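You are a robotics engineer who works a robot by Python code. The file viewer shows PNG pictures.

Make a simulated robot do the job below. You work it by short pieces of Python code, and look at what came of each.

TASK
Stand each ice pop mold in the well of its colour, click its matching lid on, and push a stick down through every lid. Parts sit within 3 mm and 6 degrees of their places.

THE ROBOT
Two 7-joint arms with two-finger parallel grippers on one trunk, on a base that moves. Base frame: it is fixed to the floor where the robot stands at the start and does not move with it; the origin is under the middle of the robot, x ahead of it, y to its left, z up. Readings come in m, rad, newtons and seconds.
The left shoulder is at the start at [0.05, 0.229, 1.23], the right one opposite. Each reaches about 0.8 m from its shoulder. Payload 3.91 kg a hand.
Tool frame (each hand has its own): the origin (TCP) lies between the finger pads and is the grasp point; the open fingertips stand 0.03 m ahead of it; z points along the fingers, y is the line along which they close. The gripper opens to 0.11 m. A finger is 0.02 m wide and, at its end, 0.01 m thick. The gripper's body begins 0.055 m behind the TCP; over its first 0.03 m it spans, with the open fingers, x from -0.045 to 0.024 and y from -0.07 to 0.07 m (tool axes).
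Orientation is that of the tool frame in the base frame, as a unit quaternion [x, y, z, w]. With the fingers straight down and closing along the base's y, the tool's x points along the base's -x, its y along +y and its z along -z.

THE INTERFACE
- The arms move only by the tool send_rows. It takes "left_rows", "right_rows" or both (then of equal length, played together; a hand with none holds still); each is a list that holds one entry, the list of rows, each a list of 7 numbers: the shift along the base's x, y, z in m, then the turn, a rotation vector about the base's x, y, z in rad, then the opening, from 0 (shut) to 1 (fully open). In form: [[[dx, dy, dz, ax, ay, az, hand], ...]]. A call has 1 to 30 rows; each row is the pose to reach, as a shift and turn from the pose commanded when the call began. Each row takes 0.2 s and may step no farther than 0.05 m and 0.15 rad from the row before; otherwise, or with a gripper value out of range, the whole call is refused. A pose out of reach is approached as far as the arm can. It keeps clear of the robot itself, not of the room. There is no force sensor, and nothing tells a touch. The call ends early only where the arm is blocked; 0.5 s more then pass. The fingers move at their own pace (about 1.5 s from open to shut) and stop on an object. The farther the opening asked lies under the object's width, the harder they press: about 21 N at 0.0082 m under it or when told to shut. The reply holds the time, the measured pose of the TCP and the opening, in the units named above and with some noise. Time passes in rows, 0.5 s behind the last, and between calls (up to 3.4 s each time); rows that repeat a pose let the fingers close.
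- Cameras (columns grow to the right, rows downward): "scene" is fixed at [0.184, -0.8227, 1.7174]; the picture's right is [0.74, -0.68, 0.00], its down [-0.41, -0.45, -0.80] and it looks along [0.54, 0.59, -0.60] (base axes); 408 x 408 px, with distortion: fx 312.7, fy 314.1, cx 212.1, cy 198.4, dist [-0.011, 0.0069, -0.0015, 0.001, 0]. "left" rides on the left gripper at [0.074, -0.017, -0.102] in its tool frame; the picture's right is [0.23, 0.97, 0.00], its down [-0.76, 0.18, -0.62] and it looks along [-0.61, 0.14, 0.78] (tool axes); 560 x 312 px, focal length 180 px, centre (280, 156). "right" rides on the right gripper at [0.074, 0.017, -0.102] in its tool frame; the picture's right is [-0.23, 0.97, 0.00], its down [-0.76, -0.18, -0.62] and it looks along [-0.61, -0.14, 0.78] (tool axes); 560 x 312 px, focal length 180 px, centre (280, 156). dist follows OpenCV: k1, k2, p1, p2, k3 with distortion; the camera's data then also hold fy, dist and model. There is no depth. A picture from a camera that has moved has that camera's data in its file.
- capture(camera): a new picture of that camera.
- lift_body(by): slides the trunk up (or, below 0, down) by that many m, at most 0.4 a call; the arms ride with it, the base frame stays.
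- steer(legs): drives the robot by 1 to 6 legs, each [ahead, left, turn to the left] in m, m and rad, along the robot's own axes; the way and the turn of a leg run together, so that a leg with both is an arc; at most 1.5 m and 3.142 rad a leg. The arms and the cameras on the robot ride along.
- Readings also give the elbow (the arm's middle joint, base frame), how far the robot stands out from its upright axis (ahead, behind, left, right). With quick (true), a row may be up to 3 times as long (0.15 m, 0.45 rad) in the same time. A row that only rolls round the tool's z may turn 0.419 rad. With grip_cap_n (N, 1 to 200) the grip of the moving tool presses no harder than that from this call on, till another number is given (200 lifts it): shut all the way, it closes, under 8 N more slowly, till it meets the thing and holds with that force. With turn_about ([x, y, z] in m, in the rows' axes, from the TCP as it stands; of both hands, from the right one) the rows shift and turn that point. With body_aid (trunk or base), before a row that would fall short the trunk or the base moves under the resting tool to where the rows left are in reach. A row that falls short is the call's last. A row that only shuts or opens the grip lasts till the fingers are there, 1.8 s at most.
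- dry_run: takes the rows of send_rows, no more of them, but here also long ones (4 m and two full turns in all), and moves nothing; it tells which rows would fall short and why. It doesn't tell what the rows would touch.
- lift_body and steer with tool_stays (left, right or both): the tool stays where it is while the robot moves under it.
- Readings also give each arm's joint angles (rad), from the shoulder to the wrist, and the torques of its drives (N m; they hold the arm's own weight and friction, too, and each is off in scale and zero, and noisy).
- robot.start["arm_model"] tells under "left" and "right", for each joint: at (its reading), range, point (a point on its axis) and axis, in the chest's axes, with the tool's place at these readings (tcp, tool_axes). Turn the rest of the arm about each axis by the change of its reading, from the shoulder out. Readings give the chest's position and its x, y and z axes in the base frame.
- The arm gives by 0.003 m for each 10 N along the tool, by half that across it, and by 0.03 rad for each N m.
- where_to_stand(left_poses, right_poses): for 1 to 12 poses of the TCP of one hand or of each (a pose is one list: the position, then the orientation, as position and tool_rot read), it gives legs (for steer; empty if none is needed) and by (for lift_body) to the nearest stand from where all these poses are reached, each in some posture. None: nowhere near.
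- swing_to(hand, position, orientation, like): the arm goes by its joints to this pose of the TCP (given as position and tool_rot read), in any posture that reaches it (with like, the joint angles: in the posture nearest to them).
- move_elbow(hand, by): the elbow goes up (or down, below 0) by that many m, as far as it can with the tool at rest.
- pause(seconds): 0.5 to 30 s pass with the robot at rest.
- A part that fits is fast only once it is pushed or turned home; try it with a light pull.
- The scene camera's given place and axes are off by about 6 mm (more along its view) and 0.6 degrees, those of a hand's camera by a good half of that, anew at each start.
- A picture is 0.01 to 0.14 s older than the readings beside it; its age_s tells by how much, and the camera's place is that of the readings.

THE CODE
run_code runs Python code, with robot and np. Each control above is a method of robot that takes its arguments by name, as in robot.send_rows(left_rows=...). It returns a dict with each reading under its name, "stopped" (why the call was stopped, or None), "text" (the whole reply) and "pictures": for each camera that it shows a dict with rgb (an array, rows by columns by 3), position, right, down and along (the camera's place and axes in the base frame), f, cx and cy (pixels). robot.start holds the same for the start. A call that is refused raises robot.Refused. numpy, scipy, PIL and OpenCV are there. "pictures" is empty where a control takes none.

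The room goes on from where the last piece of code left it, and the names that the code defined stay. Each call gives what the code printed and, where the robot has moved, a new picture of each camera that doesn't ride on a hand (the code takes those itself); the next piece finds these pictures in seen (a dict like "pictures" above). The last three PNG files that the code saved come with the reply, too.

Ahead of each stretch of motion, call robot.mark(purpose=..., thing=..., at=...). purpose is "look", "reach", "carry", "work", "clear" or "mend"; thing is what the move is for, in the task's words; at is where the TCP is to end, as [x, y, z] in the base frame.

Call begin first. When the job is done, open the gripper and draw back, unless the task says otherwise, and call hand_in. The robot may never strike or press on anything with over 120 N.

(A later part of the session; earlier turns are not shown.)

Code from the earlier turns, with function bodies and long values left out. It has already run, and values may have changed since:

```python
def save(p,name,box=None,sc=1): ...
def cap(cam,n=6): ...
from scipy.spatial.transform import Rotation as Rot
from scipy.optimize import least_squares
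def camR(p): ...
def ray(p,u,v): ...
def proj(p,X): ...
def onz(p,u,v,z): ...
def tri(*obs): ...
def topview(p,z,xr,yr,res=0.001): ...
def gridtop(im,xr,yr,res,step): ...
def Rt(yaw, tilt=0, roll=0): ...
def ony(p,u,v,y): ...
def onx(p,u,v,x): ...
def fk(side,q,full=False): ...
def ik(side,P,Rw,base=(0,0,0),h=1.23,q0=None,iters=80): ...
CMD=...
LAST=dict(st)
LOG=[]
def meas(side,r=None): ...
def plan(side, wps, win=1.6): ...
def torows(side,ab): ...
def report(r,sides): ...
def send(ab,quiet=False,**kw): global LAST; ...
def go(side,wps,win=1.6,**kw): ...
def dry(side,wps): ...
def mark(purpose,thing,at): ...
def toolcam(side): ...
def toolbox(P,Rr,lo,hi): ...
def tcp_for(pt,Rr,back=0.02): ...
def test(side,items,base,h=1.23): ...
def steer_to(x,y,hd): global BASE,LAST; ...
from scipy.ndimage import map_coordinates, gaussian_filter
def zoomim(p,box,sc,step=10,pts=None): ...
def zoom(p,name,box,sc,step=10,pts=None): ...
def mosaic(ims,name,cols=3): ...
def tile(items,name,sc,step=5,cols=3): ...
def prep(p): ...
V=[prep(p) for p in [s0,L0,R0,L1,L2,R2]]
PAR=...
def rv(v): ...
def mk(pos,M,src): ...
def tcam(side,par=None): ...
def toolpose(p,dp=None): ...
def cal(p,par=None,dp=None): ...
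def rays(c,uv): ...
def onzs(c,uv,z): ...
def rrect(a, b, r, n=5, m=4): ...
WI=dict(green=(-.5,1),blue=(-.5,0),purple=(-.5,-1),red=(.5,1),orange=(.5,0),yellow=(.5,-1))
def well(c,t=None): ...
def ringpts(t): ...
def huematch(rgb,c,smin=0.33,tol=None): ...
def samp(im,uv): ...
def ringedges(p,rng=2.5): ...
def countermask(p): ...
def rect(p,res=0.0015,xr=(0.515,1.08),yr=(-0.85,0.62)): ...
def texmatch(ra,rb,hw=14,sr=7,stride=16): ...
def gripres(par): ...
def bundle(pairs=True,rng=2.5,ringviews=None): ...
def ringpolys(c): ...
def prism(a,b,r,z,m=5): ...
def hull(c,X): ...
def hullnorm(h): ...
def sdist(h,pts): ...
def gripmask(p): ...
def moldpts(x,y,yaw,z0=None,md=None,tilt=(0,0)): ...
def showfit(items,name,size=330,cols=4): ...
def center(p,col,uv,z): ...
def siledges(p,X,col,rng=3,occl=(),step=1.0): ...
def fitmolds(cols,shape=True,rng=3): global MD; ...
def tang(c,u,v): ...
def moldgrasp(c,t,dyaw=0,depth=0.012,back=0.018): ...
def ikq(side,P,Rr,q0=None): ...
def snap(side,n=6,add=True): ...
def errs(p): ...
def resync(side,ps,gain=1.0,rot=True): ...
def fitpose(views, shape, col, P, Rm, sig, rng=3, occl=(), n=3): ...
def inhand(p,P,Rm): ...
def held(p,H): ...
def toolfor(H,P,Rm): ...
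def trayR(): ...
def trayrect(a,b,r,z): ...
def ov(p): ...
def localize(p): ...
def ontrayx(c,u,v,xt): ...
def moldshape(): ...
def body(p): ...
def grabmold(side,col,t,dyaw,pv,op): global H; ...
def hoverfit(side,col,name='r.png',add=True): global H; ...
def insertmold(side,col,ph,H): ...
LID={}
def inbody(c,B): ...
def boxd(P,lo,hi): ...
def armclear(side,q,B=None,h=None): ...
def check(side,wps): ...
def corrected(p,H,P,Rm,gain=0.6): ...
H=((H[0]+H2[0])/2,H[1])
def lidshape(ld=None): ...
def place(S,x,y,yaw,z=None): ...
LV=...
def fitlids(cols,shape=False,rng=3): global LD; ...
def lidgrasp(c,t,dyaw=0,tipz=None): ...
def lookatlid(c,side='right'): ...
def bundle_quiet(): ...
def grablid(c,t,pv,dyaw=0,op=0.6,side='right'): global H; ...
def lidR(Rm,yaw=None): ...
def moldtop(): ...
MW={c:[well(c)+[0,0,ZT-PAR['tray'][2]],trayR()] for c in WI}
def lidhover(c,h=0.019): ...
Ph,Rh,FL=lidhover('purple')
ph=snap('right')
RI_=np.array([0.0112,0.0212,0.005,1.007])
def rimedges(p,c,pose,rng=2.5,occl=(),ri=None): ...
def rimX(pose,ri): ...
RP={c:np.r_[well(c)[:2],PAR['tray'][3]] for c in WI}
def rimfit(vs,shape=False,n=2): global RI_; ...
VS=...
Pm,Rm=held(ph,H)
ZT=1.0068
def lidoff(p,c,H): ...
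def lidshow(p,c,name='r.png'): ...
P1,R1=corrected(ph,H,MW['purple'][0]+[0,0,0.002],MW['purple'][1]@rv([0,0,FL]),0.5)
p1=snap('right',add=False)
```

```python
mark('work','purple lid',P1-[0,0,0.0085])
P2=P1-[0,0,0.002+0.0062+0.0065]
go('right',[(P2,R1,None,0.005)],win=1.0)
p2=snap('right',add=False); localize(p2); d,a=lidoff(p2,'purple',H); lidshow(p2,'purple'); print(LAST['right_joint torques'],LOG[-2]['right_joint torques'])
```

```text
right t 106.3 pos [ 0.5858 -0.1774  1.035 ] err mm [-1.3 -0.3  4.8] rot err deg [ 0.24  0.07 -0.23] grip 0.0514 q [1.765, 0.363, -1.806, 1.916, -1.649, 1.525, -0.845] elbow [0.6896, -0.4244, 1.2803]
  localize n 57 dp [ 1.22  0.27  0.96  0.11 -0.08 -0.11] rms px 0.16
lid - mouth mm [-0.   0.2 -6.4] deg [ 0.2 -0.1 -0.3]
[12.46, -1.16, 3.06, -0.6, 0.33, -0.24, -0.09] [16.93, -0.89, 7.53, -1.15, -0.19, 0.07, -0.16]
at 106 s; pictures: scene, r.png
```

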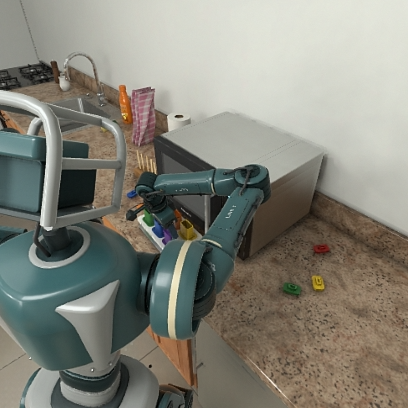

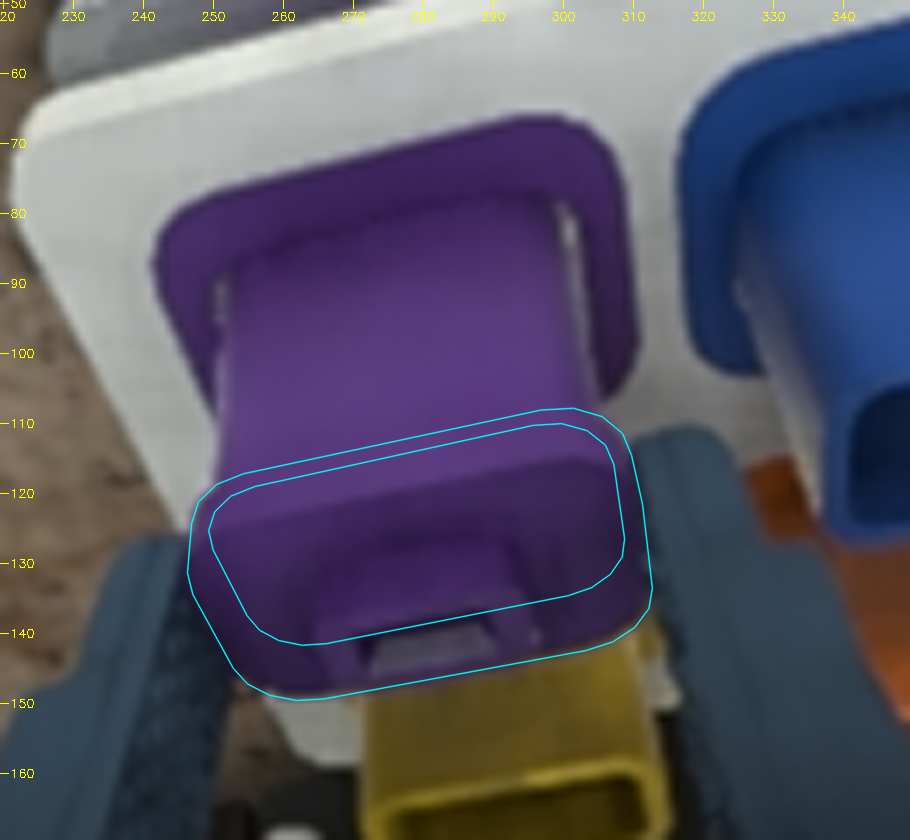

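```python
Pseat=P2+[0,0,0.0060]
go('right',[(Pseat+[0,0,0.006],R1,None,0.008)],win=1.0)
p3=snap('right',add=False); localize(p3); d,a=lidoff(p3,'purple',H)
tile([(p1,(230,55,330,160)),(p2,(230,55,330,160)),(p3,(230,55,330,160))],'t.png',4.6,10,3)
```

```text
right t 107.2 pos [ 0.5877 -0.1765  1.0422] err mm [ 0.6  0.6 -0. ] rot err deg [ 0.13  0.41 -0.13] grip 0.0514 q [1.775, 0.367, -1.794, 1.915, -1.63, 1.536, -0.853] elbow [0.6912, -0.4254, 1.2861]
  localize n 66 dp [ 0.09  0.2  -0.13  0.2  -0.14 -0.41] rms px 0.19
lid - mouth mm [0.  0.4 0.1] deg [ 0.   0.2 -0.3]
at 107 s; pictures: scene, t.png
```

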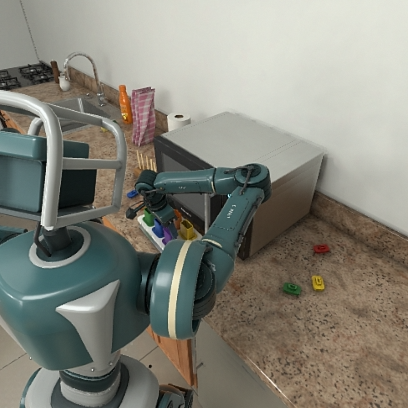

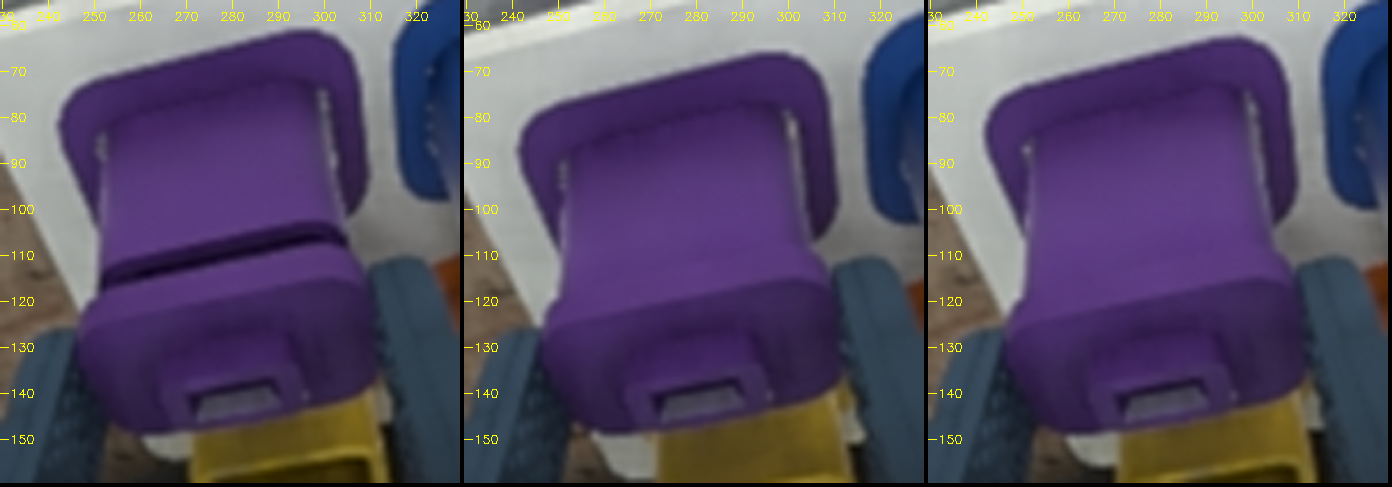

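```python
def setback(c,p3,op=0.6):
    Pm,Rm=held(p3,H); P,Rc,_=CMD['right']
    d=well(c)-Pm; d[:2]*=0.8; d[2]=(ZT-0.0062-0.0015)-Pm[2]
    Pd=P+d
    send({'right':[(P+d*[1,1,0.55],Rc,0.0),(Pd,Rc,0.0),(Pd,Rc,0.0)]},quiet=True)
    mark('clear',c+' lid',Pd+[0,0,0.035])
    send({'right':[(Pd+[0,0,0.0005],Rc,op)]},quiet=True); return Pd,Rc
Pl,Rl=lidgrasp('green',15)
P,Rc=setback('purple',p3)
w=[(P+[0,0,0.035],Rc,0.6,0.025),([0.645,-0.36,1.065],Rt(5,15),0.64,0.045),([0.71,-0.5,1.03],Rl,None,0.045),(Pl+[-0.006,-0.003,0.04],Rl,None,0.03)]
mn=check('right',w+[(Pl,Rl,None)]); assert min(mn.values())>0.005
mark('reach','green lid',Pl)
go('right',w)
pv=lookatlid('green')
```

```text
rows 15 ik err 0.0002 {'elbow': 0.038, 'fore': 0.068, 'wrist': 0.061, 'cam': 0.155, 'housing': 0.046}
15 every row is in reach
right t 112.0 pos [ 0.7604 -0.5612  0.982 ] err mm [-0.6 -1.3 -2.1] rot err deg [-0.07  0.09  0.19] grip 0.071 q [1.829, 1.888, -2.016, 2.155, -1.878, 1.223, -2.625] elbow [0.5297, -0.8137, 1.2037]
green [ 0.7724 -0.554 ] 27.0 0.08824917471967475 (array([-0.0003, -0.0003, -0.0024]), array([-0.0021,  0.0011,  0.0011]))
at 112 s; pictures: scene, r.png
```

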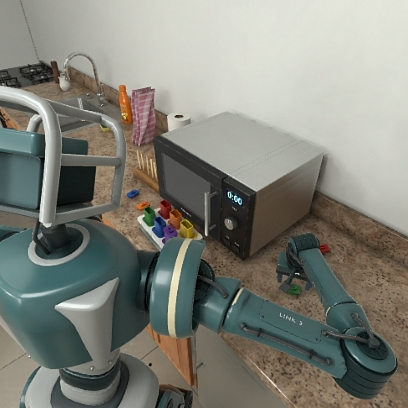

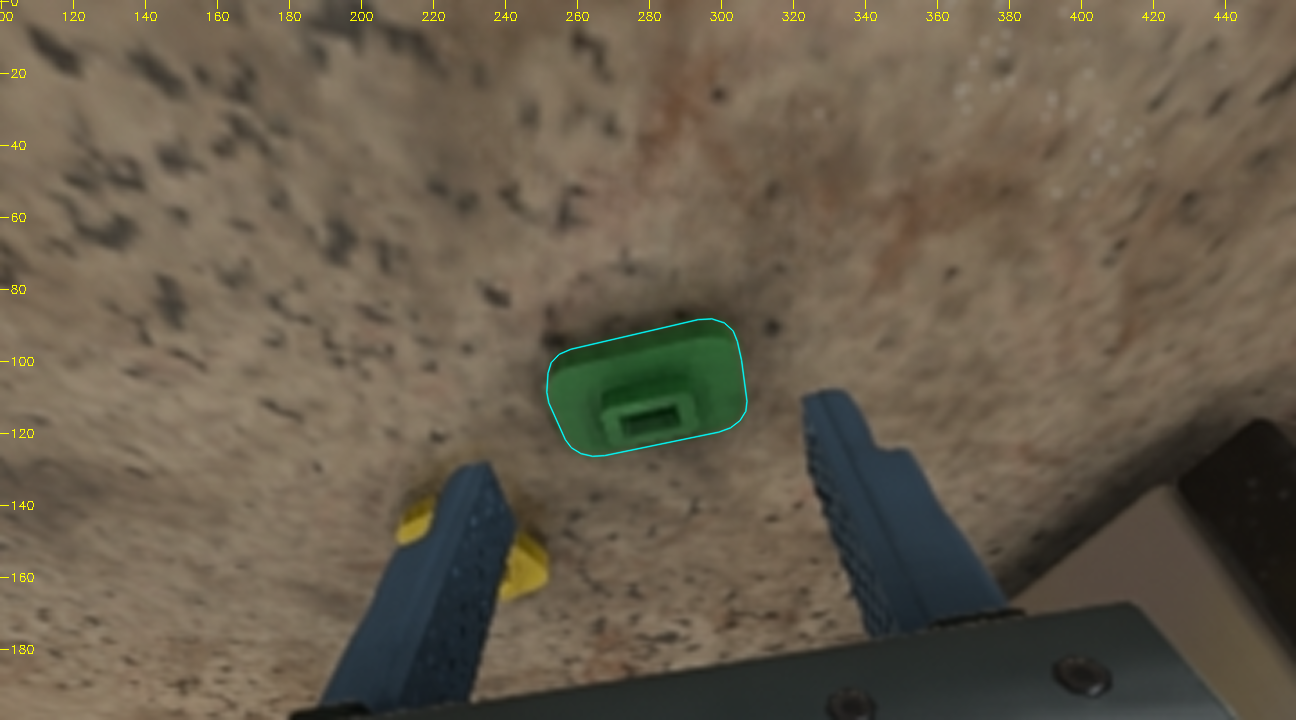

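```python
pg=grablid('green',15,pv)
assert 0.048<LAST['right_grip_width']<0.055
WANT=Rt(-5,15); Ph,Rh,FL=lidhover('green',0.017); P=CMD['right'][0]
w=[(P+[-0.003,0.002,0.025],None,None,0.03),([0.70,-0.47,1.025],Rt(15,15),None,0.045),([0.64,-0.34,1.07],Rt(3,15),None,0.045),([0.598,-0.19,1.082],Rh,None,0.045),(Ph+[0,-0.02,0.016],Rh,None,0.045),(Ph,Rh,None,0.02)]
mn=check('right',w); assert min(mn.values())>0.005
mark('carry','green lid',Ph-[0,0,0.023])
go('right',w)
def lidhoverfit(c):
    ph=snap('right'); localize(ph); Pm,Rm=held(ph,H); ph['occl']=[lidshape()@Rm.T+Pm]
    rimfit({c:VS[c][-2:]+[ph]}); lidoff(ph,c,H)
    zoom(ph,'r.png',(160,30,400,190),5,10,[hull(cal(ph),lidshape()@Rm.T+Pm),proj(cal(ph),rimX(RP[c],RI_))]); return ph
ph=lidhoverfit('green')
```

```text
right t 114.3 pos [ 0.7662 -0.556   0.9454] err mm [-0.6  0.9  0.1] rot err deg [-0.17  0.08 -0.19] grip 0.0512 q [1.773, 1.827, -2.091, 2.103, -1.929, 1.098, -2.581] elbow [0.5444, -0.809, 1.2044]
  fit d(mm) [0.16 0.69 0.12] deg [-0.01 -0.05  0.07] n [115] med px 0.12
in hand [0.0028 0.0001 0.0363]
rows 17 ik err 0.0002 {'elbow': 0.046, 'fore': 0.085, 'wrist': 0.057, 'cam': 0.152, 'housing': 0.044}
17 every row is in reach
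right t 118.2 pos [ 0.6008 -0.0326  1.0607] err mm [0.8 0.3 0.9] rot err deg [ 0.08  0.06 -0.23] grip 0.0512 q [1.745, -0.047, -1.789, 1.211, -1.56, 1.532, -1.143] elbow [0.623, -0.3182, 1.2819]
  localize n 64 dp [-0.68  0.01 -0.46 -0.05  0.12  0.01] rms px 0.13
  green off well mm [-1.   0.2] yaw 0.2 [44, 23]
lid - mouth mm [-0.   0.5 16.9] deg [ 0.1  0.1 -0.3]
at 118 s; pictures: scene, g.png, r.png
```

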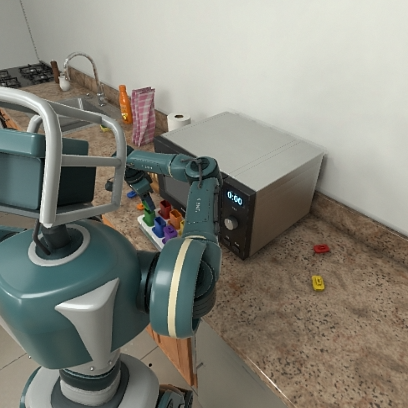

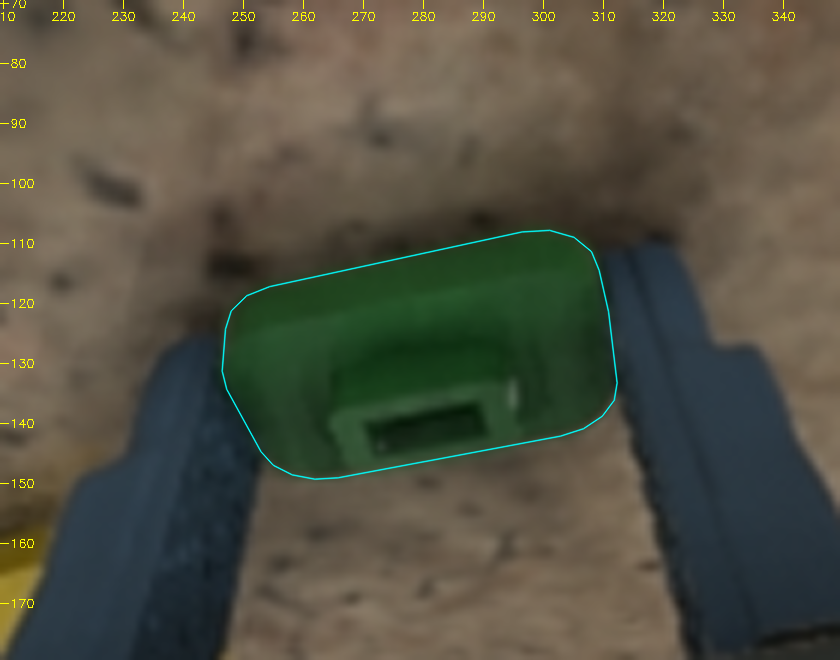

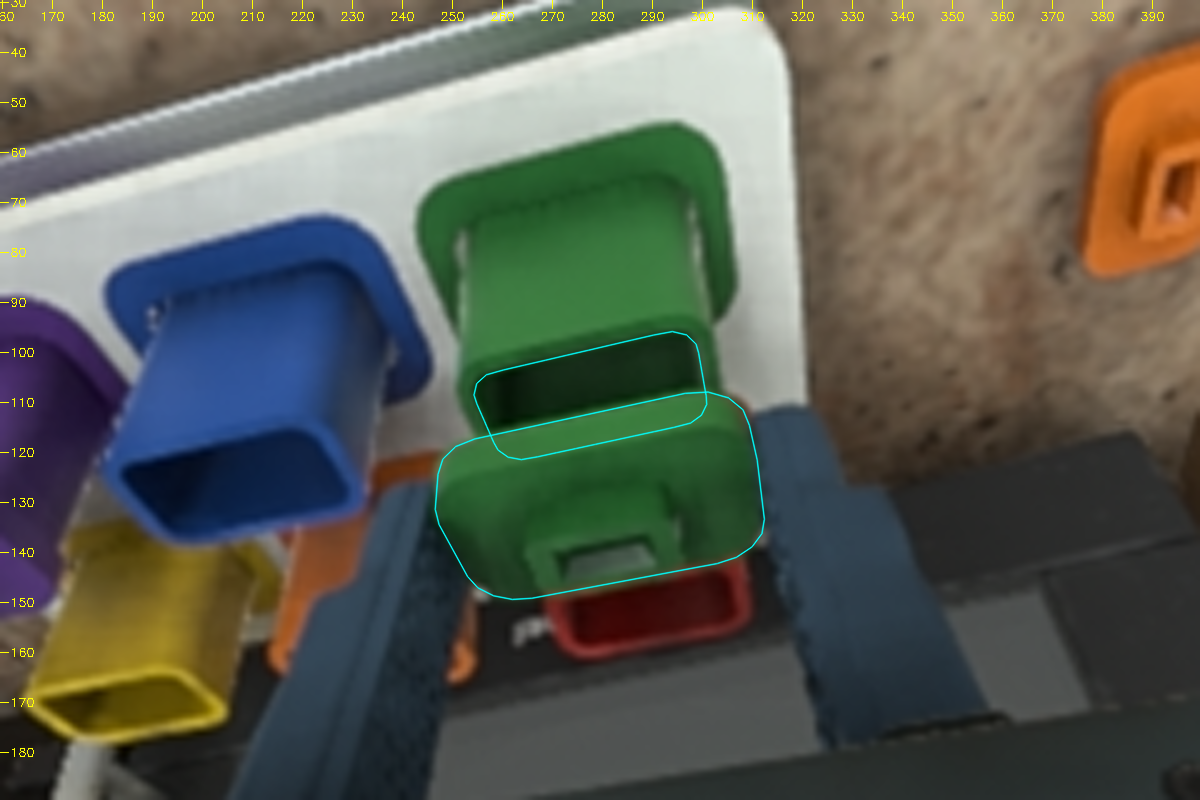

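```python
def presslid(c,ph,extra=0.0065):
    P1,R1=corrected(ph,H,MW[c][0]+[0,0,0.002],MW[c][1]@rv([0,0,FL]),0.6)
    P2=P1-[0,0,0.002+0.0062+extra]
    mark('work',c+' lid',P1-[0,0,0.0082])
    go('right',[(P1,R1,None,0.008),(P2,R1,None,0.005)],win=1.0)
    p2=snap('right',add=False); localize(p2); d,a=lidoff(p2,c,H)
    if d[2]>-5.2: 
        lidshow(p2,c); print('NOT SEATED'); return None
    go('right',[(P2+[0,0,extra+0.006],R1,None,0.008)],win=1.0)
    p3=snap('right',add=False); localize(p3); d,a=lidoff(p3,c,H)
    tile([(p2,(220,55,340,175)),(p3,(220,55,340,175))],'t.png',5.5,10,2); return p3
p3=presslid('green',ph)
```

```text
right t 119.7 pos [ 0.5994 -0.0328  1.0365] err mm [-0.5  0.4  6.5] rot err deg [ 0.17 -0.25 -0.08] grip 0.0512 q [1.707, -0.051, -1.815, 1.215, -1.592, 1.496, -1.134] elbow [0.6252, -0.3154, 1.2702]
  localize n 65 dp [ 0.11 -0.8   0.63 -0.1   0.   -0.04] rms px 0.13
lid - mouth mm [-0.   0.2 -6.6] deg [ 0.1 -0.3  0.1]
right t 120.5 pos [ 0.5994 -0.0325  1.0429] err mm [-0.5  0.7  0.4] rot err deg [-0.07  0.23  0.12] grip 0.0512 q [1.717, -0.045, -1.806, 1.216, -1.581, 1.504, -1.14] elbow [0.6258, -0.3144, 1.2723]
  localize n 64 dp [-0.01 -0.05  0.05  0.17 -0.01 -0.2 ] rms px 0.15
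lid - mouth mm [ 0.2  0.  -0.8] deg [-0.1  0.1  0.2]
at 121 s; pictures: scene, t.png
```

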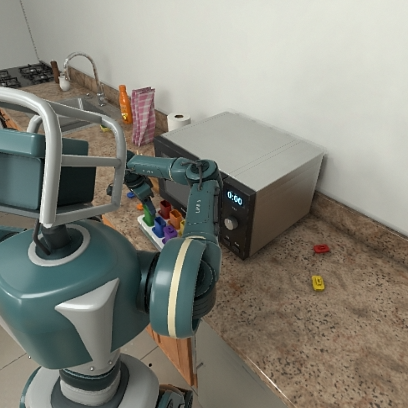

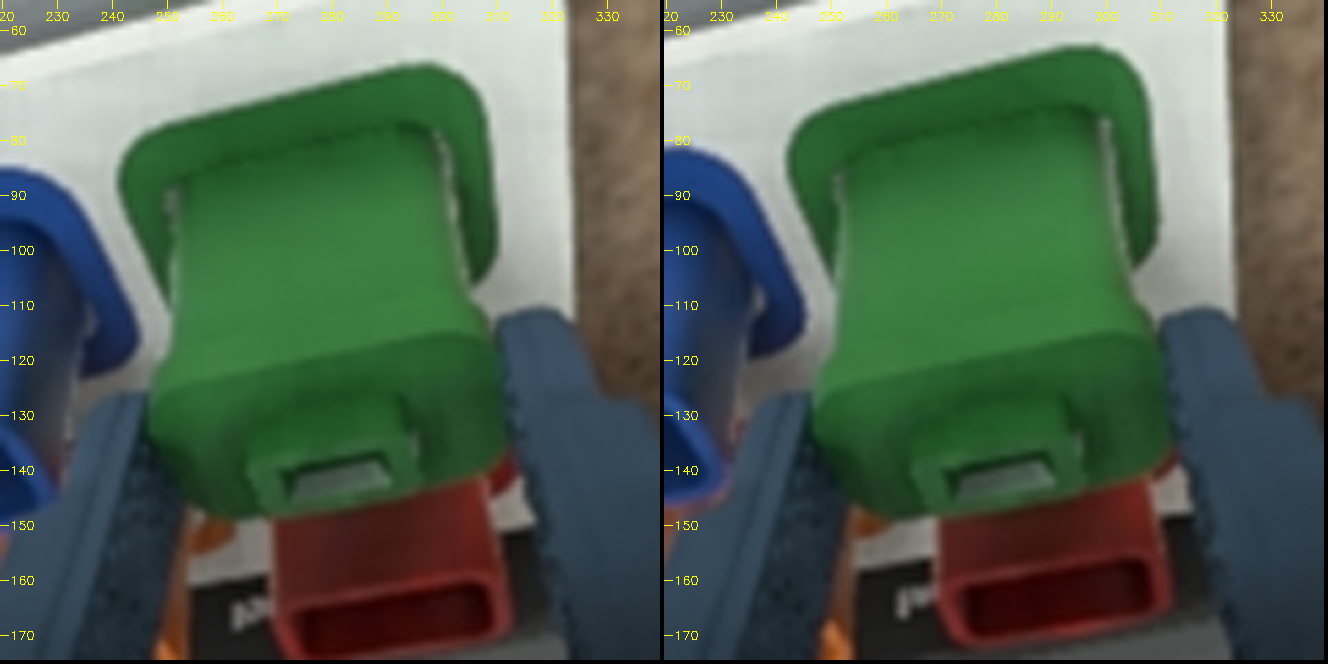

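```python
Pl,Rl=lidgrasp('yellow',18)
P,Rc=setback('green',p3)
w=[(P+[0,0,0.04],Rc,0.6,0.025),([0.605,-0.2,1.08],Rt(-8,16),0.64,0.045),([0.645,-0.36,1.07],Rt(-15,16),None,0.045),([0.74,-0.52,1.04],Rt(-35,18),None,0.045),(Pl+[-0.006,0.006,0.04],Rl,None,0.035)]
mn=check('right',w+[(Pl,Rl,None)]); assert min(mn.values())>0.005
mark('reach','yellow lid',Pl)
go('right',w)
pv=lookatlid('yellow')
```

```text
rows 20 ik err 0.0002 {'elbow': 0.05, 'fore': 0.066, 'wrist': 0.045, 'cam': 0.064, 'housing': 0.027}
20 every row is in reach
right t 126.1 pos [ 0.8398 -0.583   0.9817] err mm [-0.2  1.  -2.4] rot err deg [-0.17  0.15 -0.09] grip 0.0709 q [1.775, 1.574, -1.991, 1.838, -1.939, 1.429, -1.342] elbow [0.6046, -0.7641, 1.2247]
yellow [ 0.8514 -0.5956] -46.8 0.11127005700597081 (array([-0.0002,  0.0002, -0.0014]), array([-0.0018,  0.0039, -0.0019]))
at 126 s; pictures: scene, r.png
```

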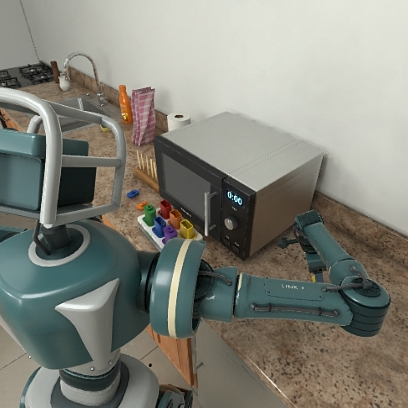

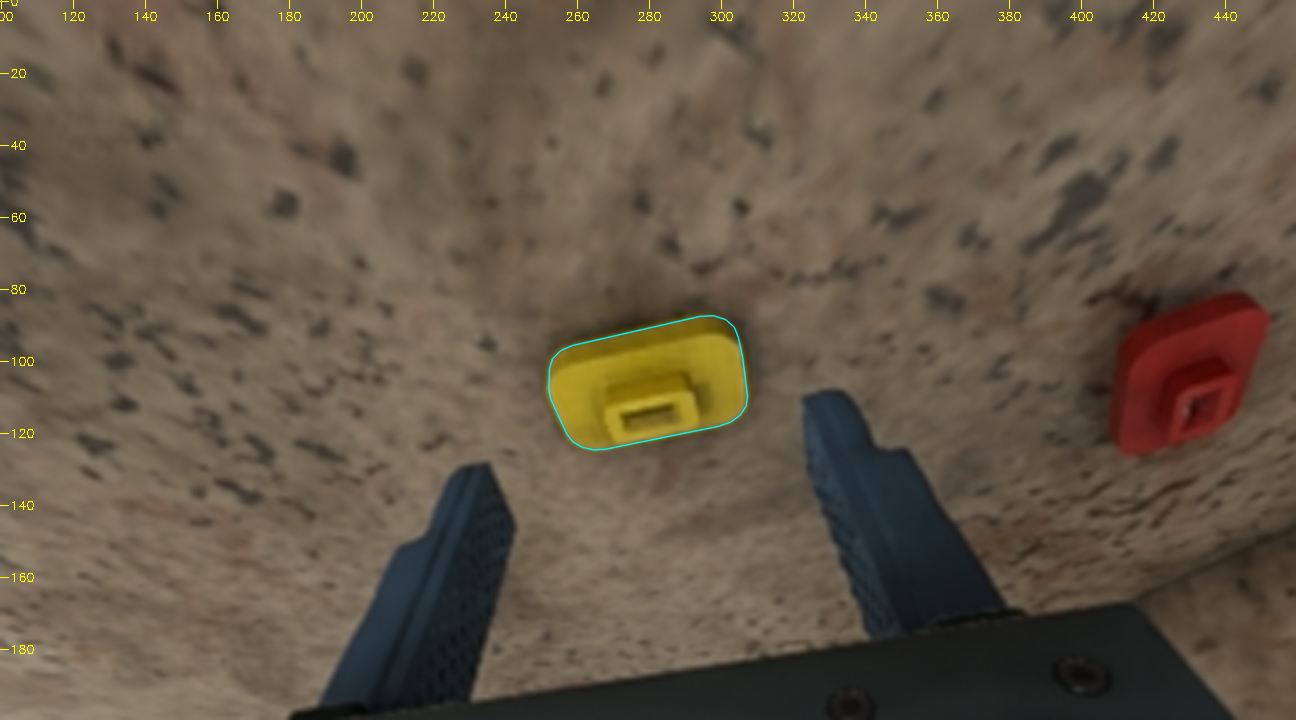

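```python
LV['red']=[pv]
for it in range(3): fitlids(['red'],False,3)
print(LID['red'],np.degrees(LID['red'][2]))
pg=grablid('yellow',18,pv)
assert 0.048<LAST['right_grip_width']<0.055
WANT=Rt(-5,18); Ph,Rh,FL=lidhover('yellow',0.017); P=CMD['right'][0]
w=[(P+[-0.003,0.002,0.025],None,None,0.03),([0.72,-0.49,1.03],Rt(-22,18),None,0.045),([0.64,-0.35,1.07],Rt(-8,18),None,0.045),([0.632,-0.24,1.075],Rh,None,0.045),(Ph+[-0.008,-0.006,0.012],Rh,None,0.04),(Ph,Rh,None,0.02)]
mn=check('right',w); assert min(mn.values())>0.005
mark('carry','yellow lid',Ph-[0,0,0.023])
go('right',w); print(armclear('right',LAST['right_joint angles']))
ph=lidhoverfit('yellow')
```

```text
[np.float64(0.9883526040889362), np.float64(-0.5219142086580626), np.float64(1.0082878732850595)] 57.770639673455456
right t 128.3 pos [ 0.8451 -0.5886  0.945 ] err mm [-1.   1.4  0.2] rot err deg [-0.17  0.15  0.02] grip 0.0511 q [1.691, 1.538, -2.037, 1.773, -1.96, 1.297, -1.321] elbow [0.6161, -0.7592, 1.2265]
  fit d(mm) [-0.87  0.97  0.06] deg [ 0.02 -0.05 -0.12] n [96] med px 0.17
in hand [0.0032 0.0003 0.0347]
rows 15 ik err 0.0002 {'elbow': 0.05, 'fore': 0.058, 'wrist': 0.043, 'cam': 0.068, 'housing': 0.028}
15 every row is in reach
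right t 131.8 pos [ 0.6501 -0.1825  1.0576] err mm [-1.5 -1.1 -0.4] rot err deg [-0.06  0.02  0.03] grip 0.0511 q [1.806, 0.452, -1.827, 1.841, -1.67, 1.532, -1.023] elbow [0.6986, -0.4498, 1.294]
{'elbow': 0.057, 'fore': 0.066, 'wrist': 0.044, 'cam': 0.148, 'housing': 0.029}
  localize n 34 dp [-0.96  0.25  0.01  0.07  0.14  0.06] rms px 0.16
  yellow off well mm [-1.2  0.9] yaw 0.4 [44, 32, 23]
lid - mouth mm [-2.   0.1 16.6] deg [ 0.   0.  -0.1]
at 132 s; pictures: scene, g.png, r.png
```

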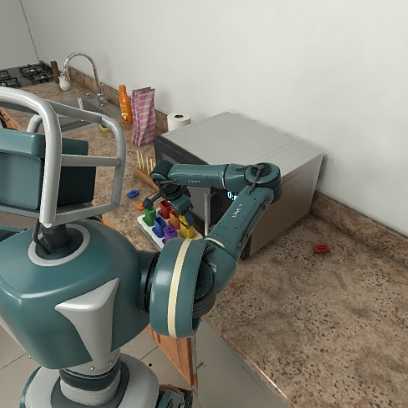

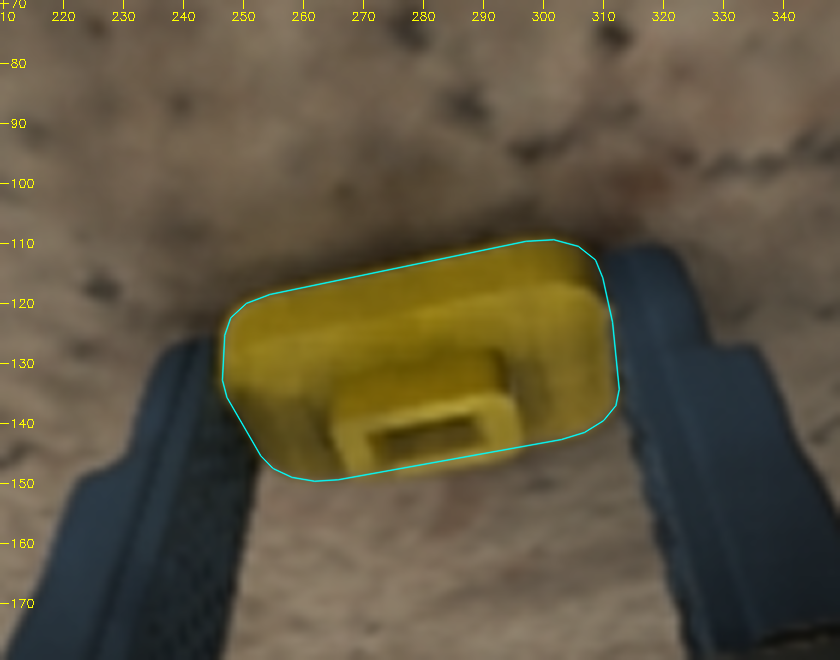

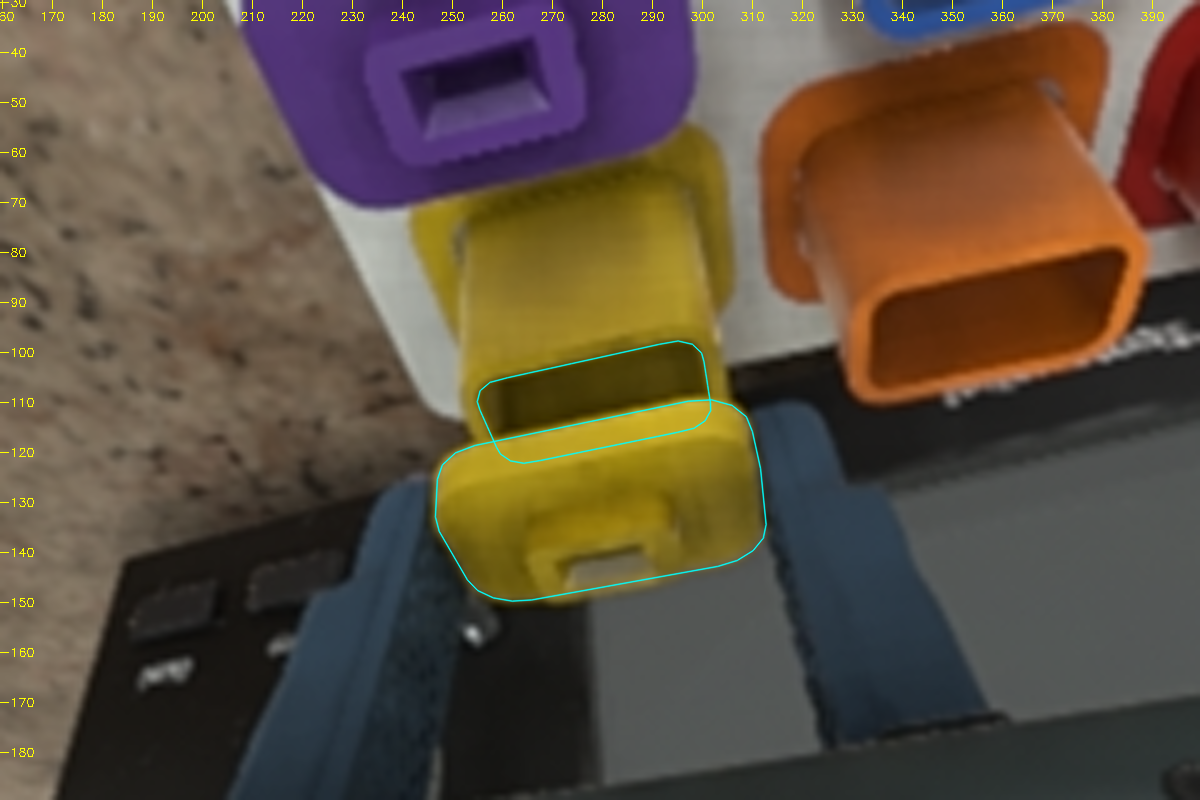

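```python
def presslid(c,ph,extra=0.0065,chk=True):
    P1,R1=corrected(ph,H,MW[c][0]+[0,0,0.003],MW[c][1]@rv([0,0,FL]),0.7); way=[(P1,R1,None,0.008)]
    if chk:
        go('right',way,win=1.0,quiet=True); p1=snap('right',add=False); localize(p1); d,a=lidoff(p1,c,H)
        assert np.abs(d[:2]).max()<2.5
        P1=P1-trayR()@[d[0]*0.7,d[1]*0.7,d[2]*0.7-2.1]/1000; way=[(P1-[0,0,0.002],R1,None,0.004)]
    P2=P1-[0,0,0.003+0.0062+extra]
    mark('work',c+' lid',P1-[0,0,0.0092])
    go('right',way+[(P2,R1,None,0.005)],win=1.0)
    p2=snap('right',add=False); localize(p2); d,a=lidoff(p2,c,H)
    if d[2]>-5.2: 
        lidshow(p2,c); print('NOT SEATED'); return None
    go('right',[(P2+[0,0,extra+0.006],R1,None,0.008)],win=1.0)
    p3=snap('right',add=False); localize(p3); d,a=lidoff(p3,c,H)
    tile([(p2,(220,55,340,175)),(p3,(220,55,340,175))],'t.png',5.5,10,2); return p3
Rslot=ph
p3=presslid('yellow',ph)
```

```text
localize n 31 dp [ 0.5   0.39  0.38  0.22 -0.06  0.01] rms px 0.13
lid - mouth mm [1.7 0.2 3.4] deg [-0.   0.  -0.3]
right t 134.0 pos [ 0.6514 -0.1808  1.0349] err mm [-0.4  0.9  6.6] rot err deg [ 0.1  -0.2  -0.29] grip 0.0511 q [1.765, 0.445, -1.855, 1.831, -1.719, 1.501, -1.009] elbow [0.6998, -0.4471, 1.2809]
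  localize n 32 dp [-0.22 -0.62  0.14 -0.18  0.12  0.12] rms px 0.17
lid - mouth mm [-0.1  0.5 -6.2] deg [ 0.1 -0.2 -0.3]
right t 135.0 pos [ 0.6506 -0.1809  1.0413] err mm [-1.2  0.8  0.5] rot err deg [-0.01  0.03 -0.31] grip 0.0511 q [1.775, 0.45, -1.845, 1.834, -1.705, 1.511, -1.016] elbow [0.6989, -0.4488, 1.2881]
  localize n 29 dp [ 0.46 -0.25 -0.26 -0.08 -0.04 -0.02] rms px 0.12
lid - mouth mm [ 0.3  0.2 -0.1] deg [ 0.   0.  -0.2]
at 135 s; pictures: scene, t.png
```

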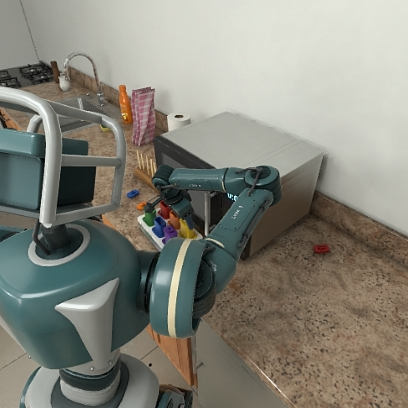

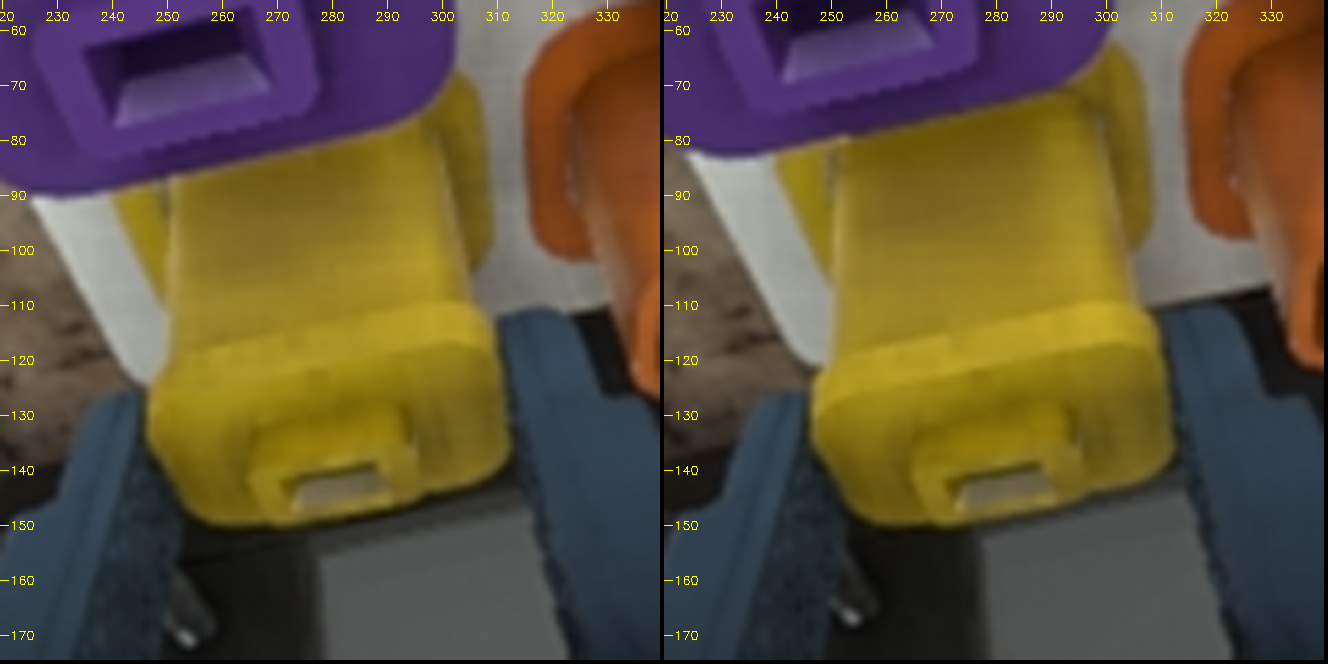

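```python
Pl,Rl=lidgrasp('red',0,-180,tipz=0.0045)
P,Rc=setback('yellow',p3)
w=[(P+[-0.004,0,0.038],Rc,0.6,0.025),([0.628,-0.25,1.08],Rt(-8,16),0.64,0.045),([0.645,-0.38,1.075],Rt(-20,12),None,0.045),([0.74,-0.52,1.05],Rt(-45,5),None,0.045),([0.89,-0.555,1.01],Rt(-92,0),None,0.045),(Pl+[-0.004,0.0,0.04],Rl,None,0.035)]
mn=check('right',w+[(Pl,Rl,None)]); assert min(mn.values())>0.005
mark('reach','red lid',Pl)
go('right',w)
pv=lookatlid('red')
```

```text
rows 23 ik err 0.0002 {'elbow': 0.052, 'fore': 0.057, 'wrist': 0.041, 'cam': 0.041, 'housing': 0.028}
23 every row is in reach
right t 141.3 pos [ 0.984  -0.5219  0.9849] err mm [-0.4  0.   0.9] rot err deg [0.1  0.06 0.13] grip 0.0699 q [1.627, 0.99, -1.976, 0.75, -1.283, 1.351, -0.625] elbow [0.7036, -0.6099, 1.2312]
red [ 0.9889 -0.5222] 58.3 0.15491159974542512 (array([-0.0005,  0.0014, -0.0004]), array([ 0.0017, -0.0017,  0.0001]))
at 141 s; pictures: scene, r.png
```

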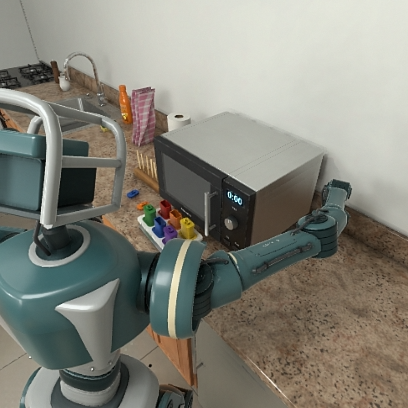

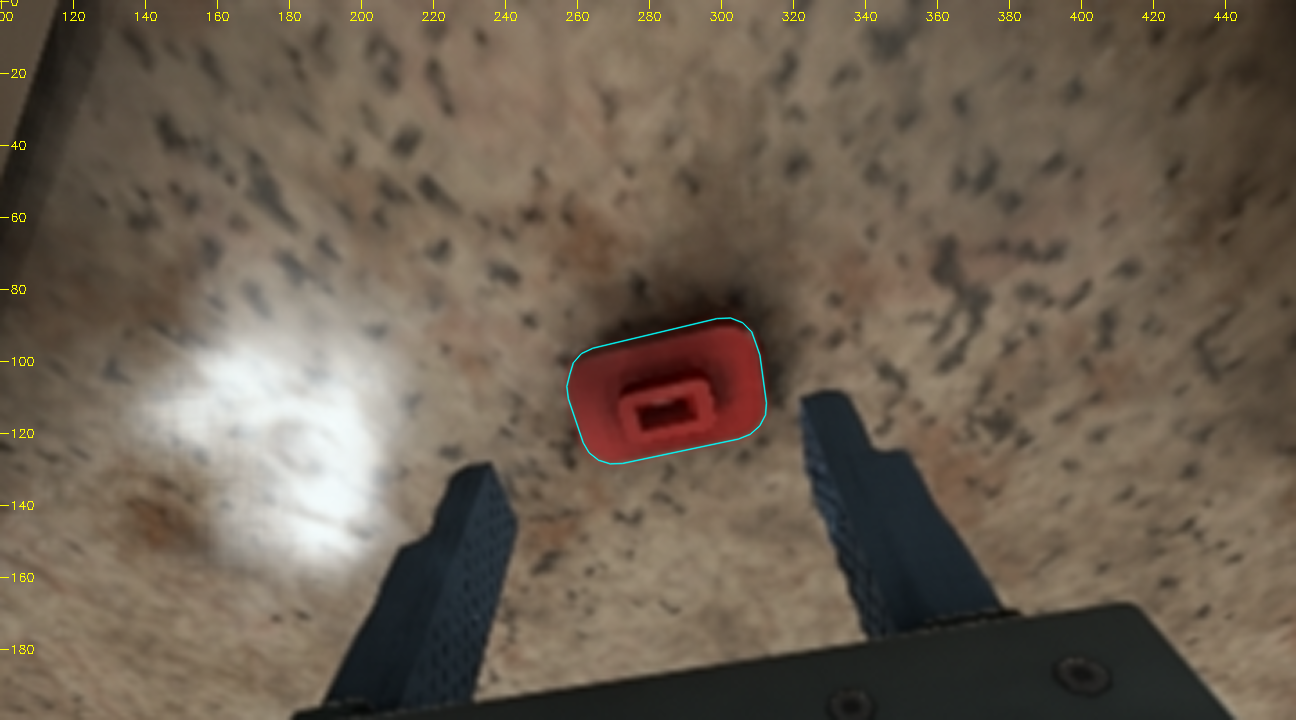

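```python
def lidgrasp(c,t,dyaw=0,tipz=None):
    x,y,yaw=LID[c]; Rr=Rt(np.degrees(yaw)+dyaw,t)
    tipz=max(0.0042,0.003+0.01*abs(np.sin(np.radians(t)))) if tipz is None else tipz
    zt=0.03-(0.0102-tipz)/np.cos(np.radians(t))
    return tcp_for([x,y,PAR['zc'][0]+0.0102],Rr,zt),Rr
pg=grablid('red',0,pv,dyaw=-180)
assert 0.048<LAST['right_grip_width']<0.055
WANT=Rt(-5,0); Ph,Rh,FL=lidhover('red',0.019); P=CMD['right'][0]
w=[(P+[-0.003,-0.002,0.025],None,None,0.03),([0.89,-0.555,1.02],Rt(-92,0),None,0.045),([0.735,-0.515,1.06],Rt(-45,3),None,0.045),([0.635,-0.37,1.08],Rt(-18,8),None,0.045),([0.622,-0.22,1.083],Rt(-6,6),None,0.045),(Ph+[-0.012,-0.025,0.018],Rh,None,0.045),(Ph,Rh,None,0.02)]
mn=check('right',w); assert min(mn.values())>0.005
mark('carry','red lid',Ph-[0,0,0.025])
go('right',w); print(armclear('right',LAST['right_joint angles']))
ph=lidhoverfit('red')
```

```text
right t 143.5 pos [ 0.9888 -0.5225  0.9435] err mm [-0.4  0.4 -0.3] rot err deg [ 0.21 -0.14  0.15] grip 0.051 q [1.504, 0.929, -1.948, 0.625, -1.236, 1.288, -0.702] elbow [0.7063, -0.5959, 1.2098]
  fit d(mm) [ 0.99 -0.8   0.02] deg [ 0.    0.01 -0.08] n [99] med px 0.11
in hand [0.0012 0.0002 0.0334]
rows 25 ik err 0.0002 {'elbow': 0.033, 'fore': 0.043, 'wrist': 0.018, 'cam': 0.038, 'housing': 0.023}
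25 every row is in reach
right t 149.0 pos [ 0.6726 -0.0416  1.0589] err mm [-0.6 -0.4 -0.5] rot err deg [-0.16  0.14  0.29] grip 0.051 q [1.689, 0.056, -1.744, 0.958, -1.372, 1.504, -1.52] elbow [0.6447, -0.3376, 1.2669]
{'elbow': 0.045, 'fore': 0.042, 'wrist': 0.019, 'cam': 0.127, 'housing': 0.024}
  localize n 50 dp [-0.28  1.12  0.2   0.19 -0.04  0.38] rms px 0.2
  red off well mm [-1.2 -1.3] yaw -0.0 [44, 44, 12]
lid - mouth mm [-0.4  1.2 18.1] deg [-0.1  0.2  0.7]
at 149 s; pictures: scene, g.png, r.png
```

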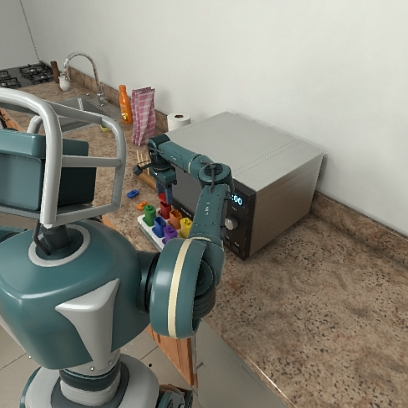

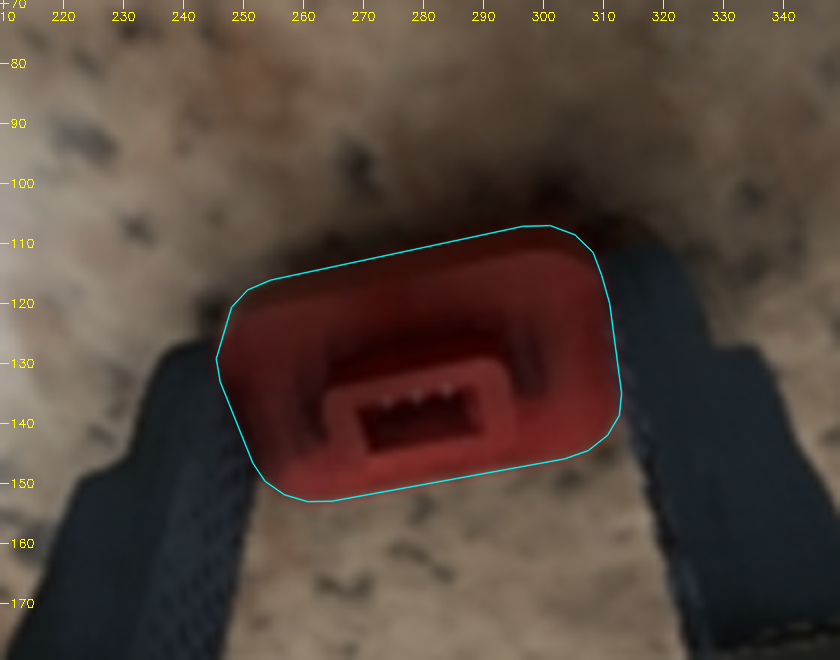

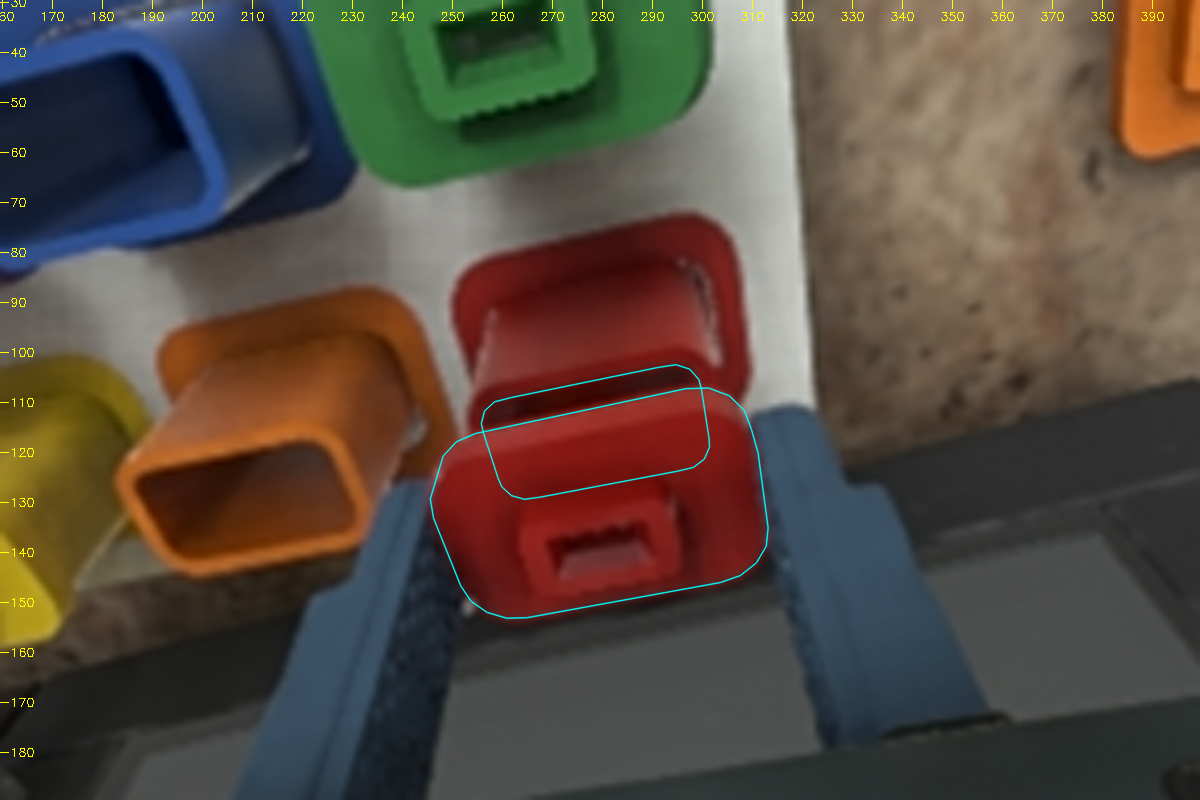

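```python
p3=presslid('red',ph)
```

```text
localize n 52 dp [ 0.39 -0.37  0.02 -0.19 -0.14  0.39] rms px 0.26
lid - mouth mm [1.1 0.2 3.6] deg [-0.   0.1 -0.3]
right t 151.0 pos [ 0.6723 -0.0422  1.0367] err mm [-0.2 -0.   8.9] rot err deg [ 0.1   0.14 -0.15] grip 0.051 q [1.651, 0.059, -1.759, 0.965, -1.395, 1.463, -1.497] elbow [0.647, -0.339, 1.2551]
  localize n 45 dp [ 0.16  0.4  -0.26 -0.02 -0.08 -0.33] rms px 0.15
lid - mouth mm [-0.3  0.4 -4.7] deg [ 0.2 -0.  -0.4]
NOT SEATED
at 151 s; pictures: scene, r.png
```

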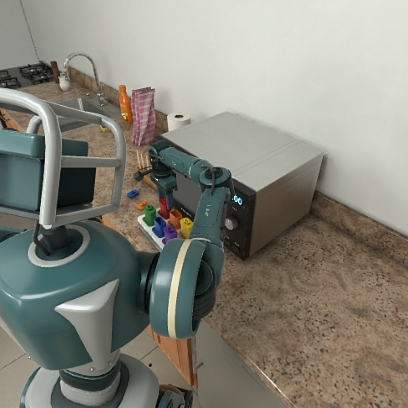

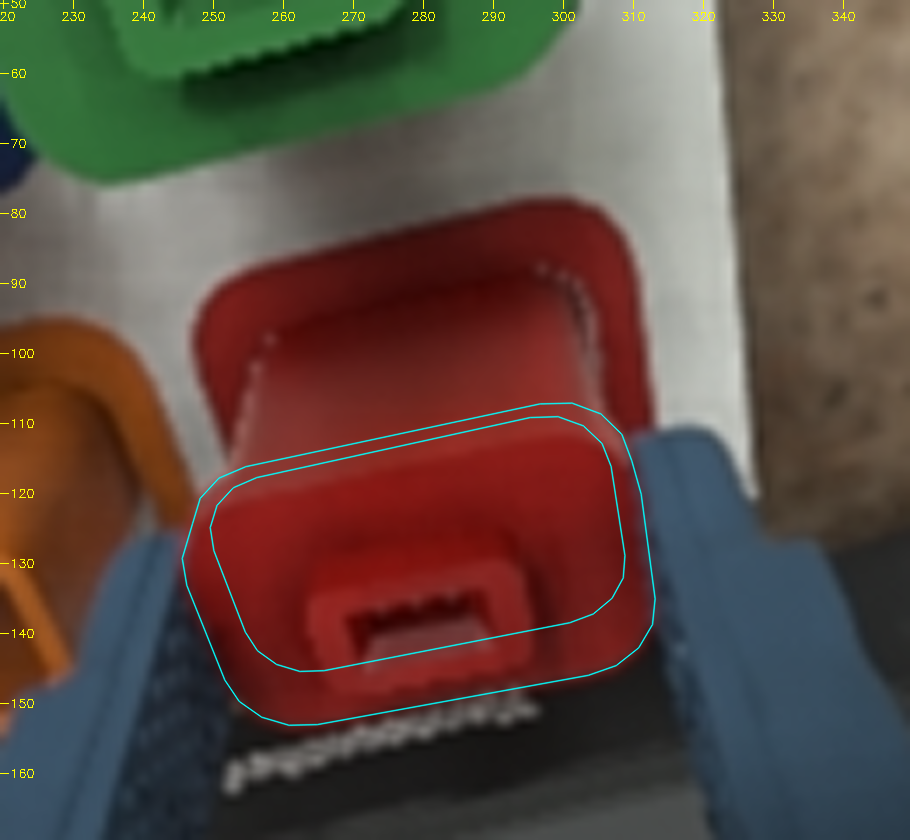

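```python
def fkw(r,side='right'):
    p,T=fk(side,r[side+'_joint angles']); return np.array(r['chest axes']).T@p+np.array(r['chest position'])
byt={r['t']:r for r in LOG}
for n,(a,b_) in dict(purple=(101.3,106.3),green=(114.3,119.7),yellow=(128.3,134.0),red=(143.5,151.0)).items():
    ra=min(LOG,key=lambda r:abs(r['t']-a)); rb=min(LOG,key=lambda r:abs(r['t']-b_))
    print(n,'read',round(rb['right_position'][2]-ra['right_position'][2],4),'fk',round(fk('right',rb['right_joint angles'])[0][2]-fk('right',ra['right_joint angles'])[0][2],4),ra['chest position'][2],rb['chest position'][2],ra['trunk travel left (down, up)'],rb['trunk travel left (down, up)'])
print(pg['tool'][0],pg['P0'],pg['cmd'][0])
Lq=cap('left'); zoom(Lq,'l.png',(0,0,560,312),2,20)
sN=cap('scene',12); sN['side']='scene'
zoom(sN,'s.png',(130,185,205,260),12,10,[hull(cal(sN),lidshape()@MW[c][1].T+MW[c][0]-[0,0,0.0062]) for c in ['red','green','purple','yellow']])
```

```text
purple read 0.0898 fk 0.094 1.2321 1.2288 [-0.451, 0.052] [-0.451, 0.052]
green read 0.0911 fk 0.0872 1.2294 1.2337 [-0.451, 0.052] [-0.451, 0.052]
yellow read 0.0899 fk 0.0892 1.2325 1.2328 [-0.451, 0.052] [-0.451, 0.052]
red read 0.0932 fk 0.0908 1.2301 1.2317 [-0.451, 0.052] [-0.451, 0.052]
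[ 0.9888 -0.5225  0.9435] [ 0.9893 -0.5228  0.9428] [ 0.9892 -0.5229  0.9438]
at 151 s; pictures: l.png, s.png
```

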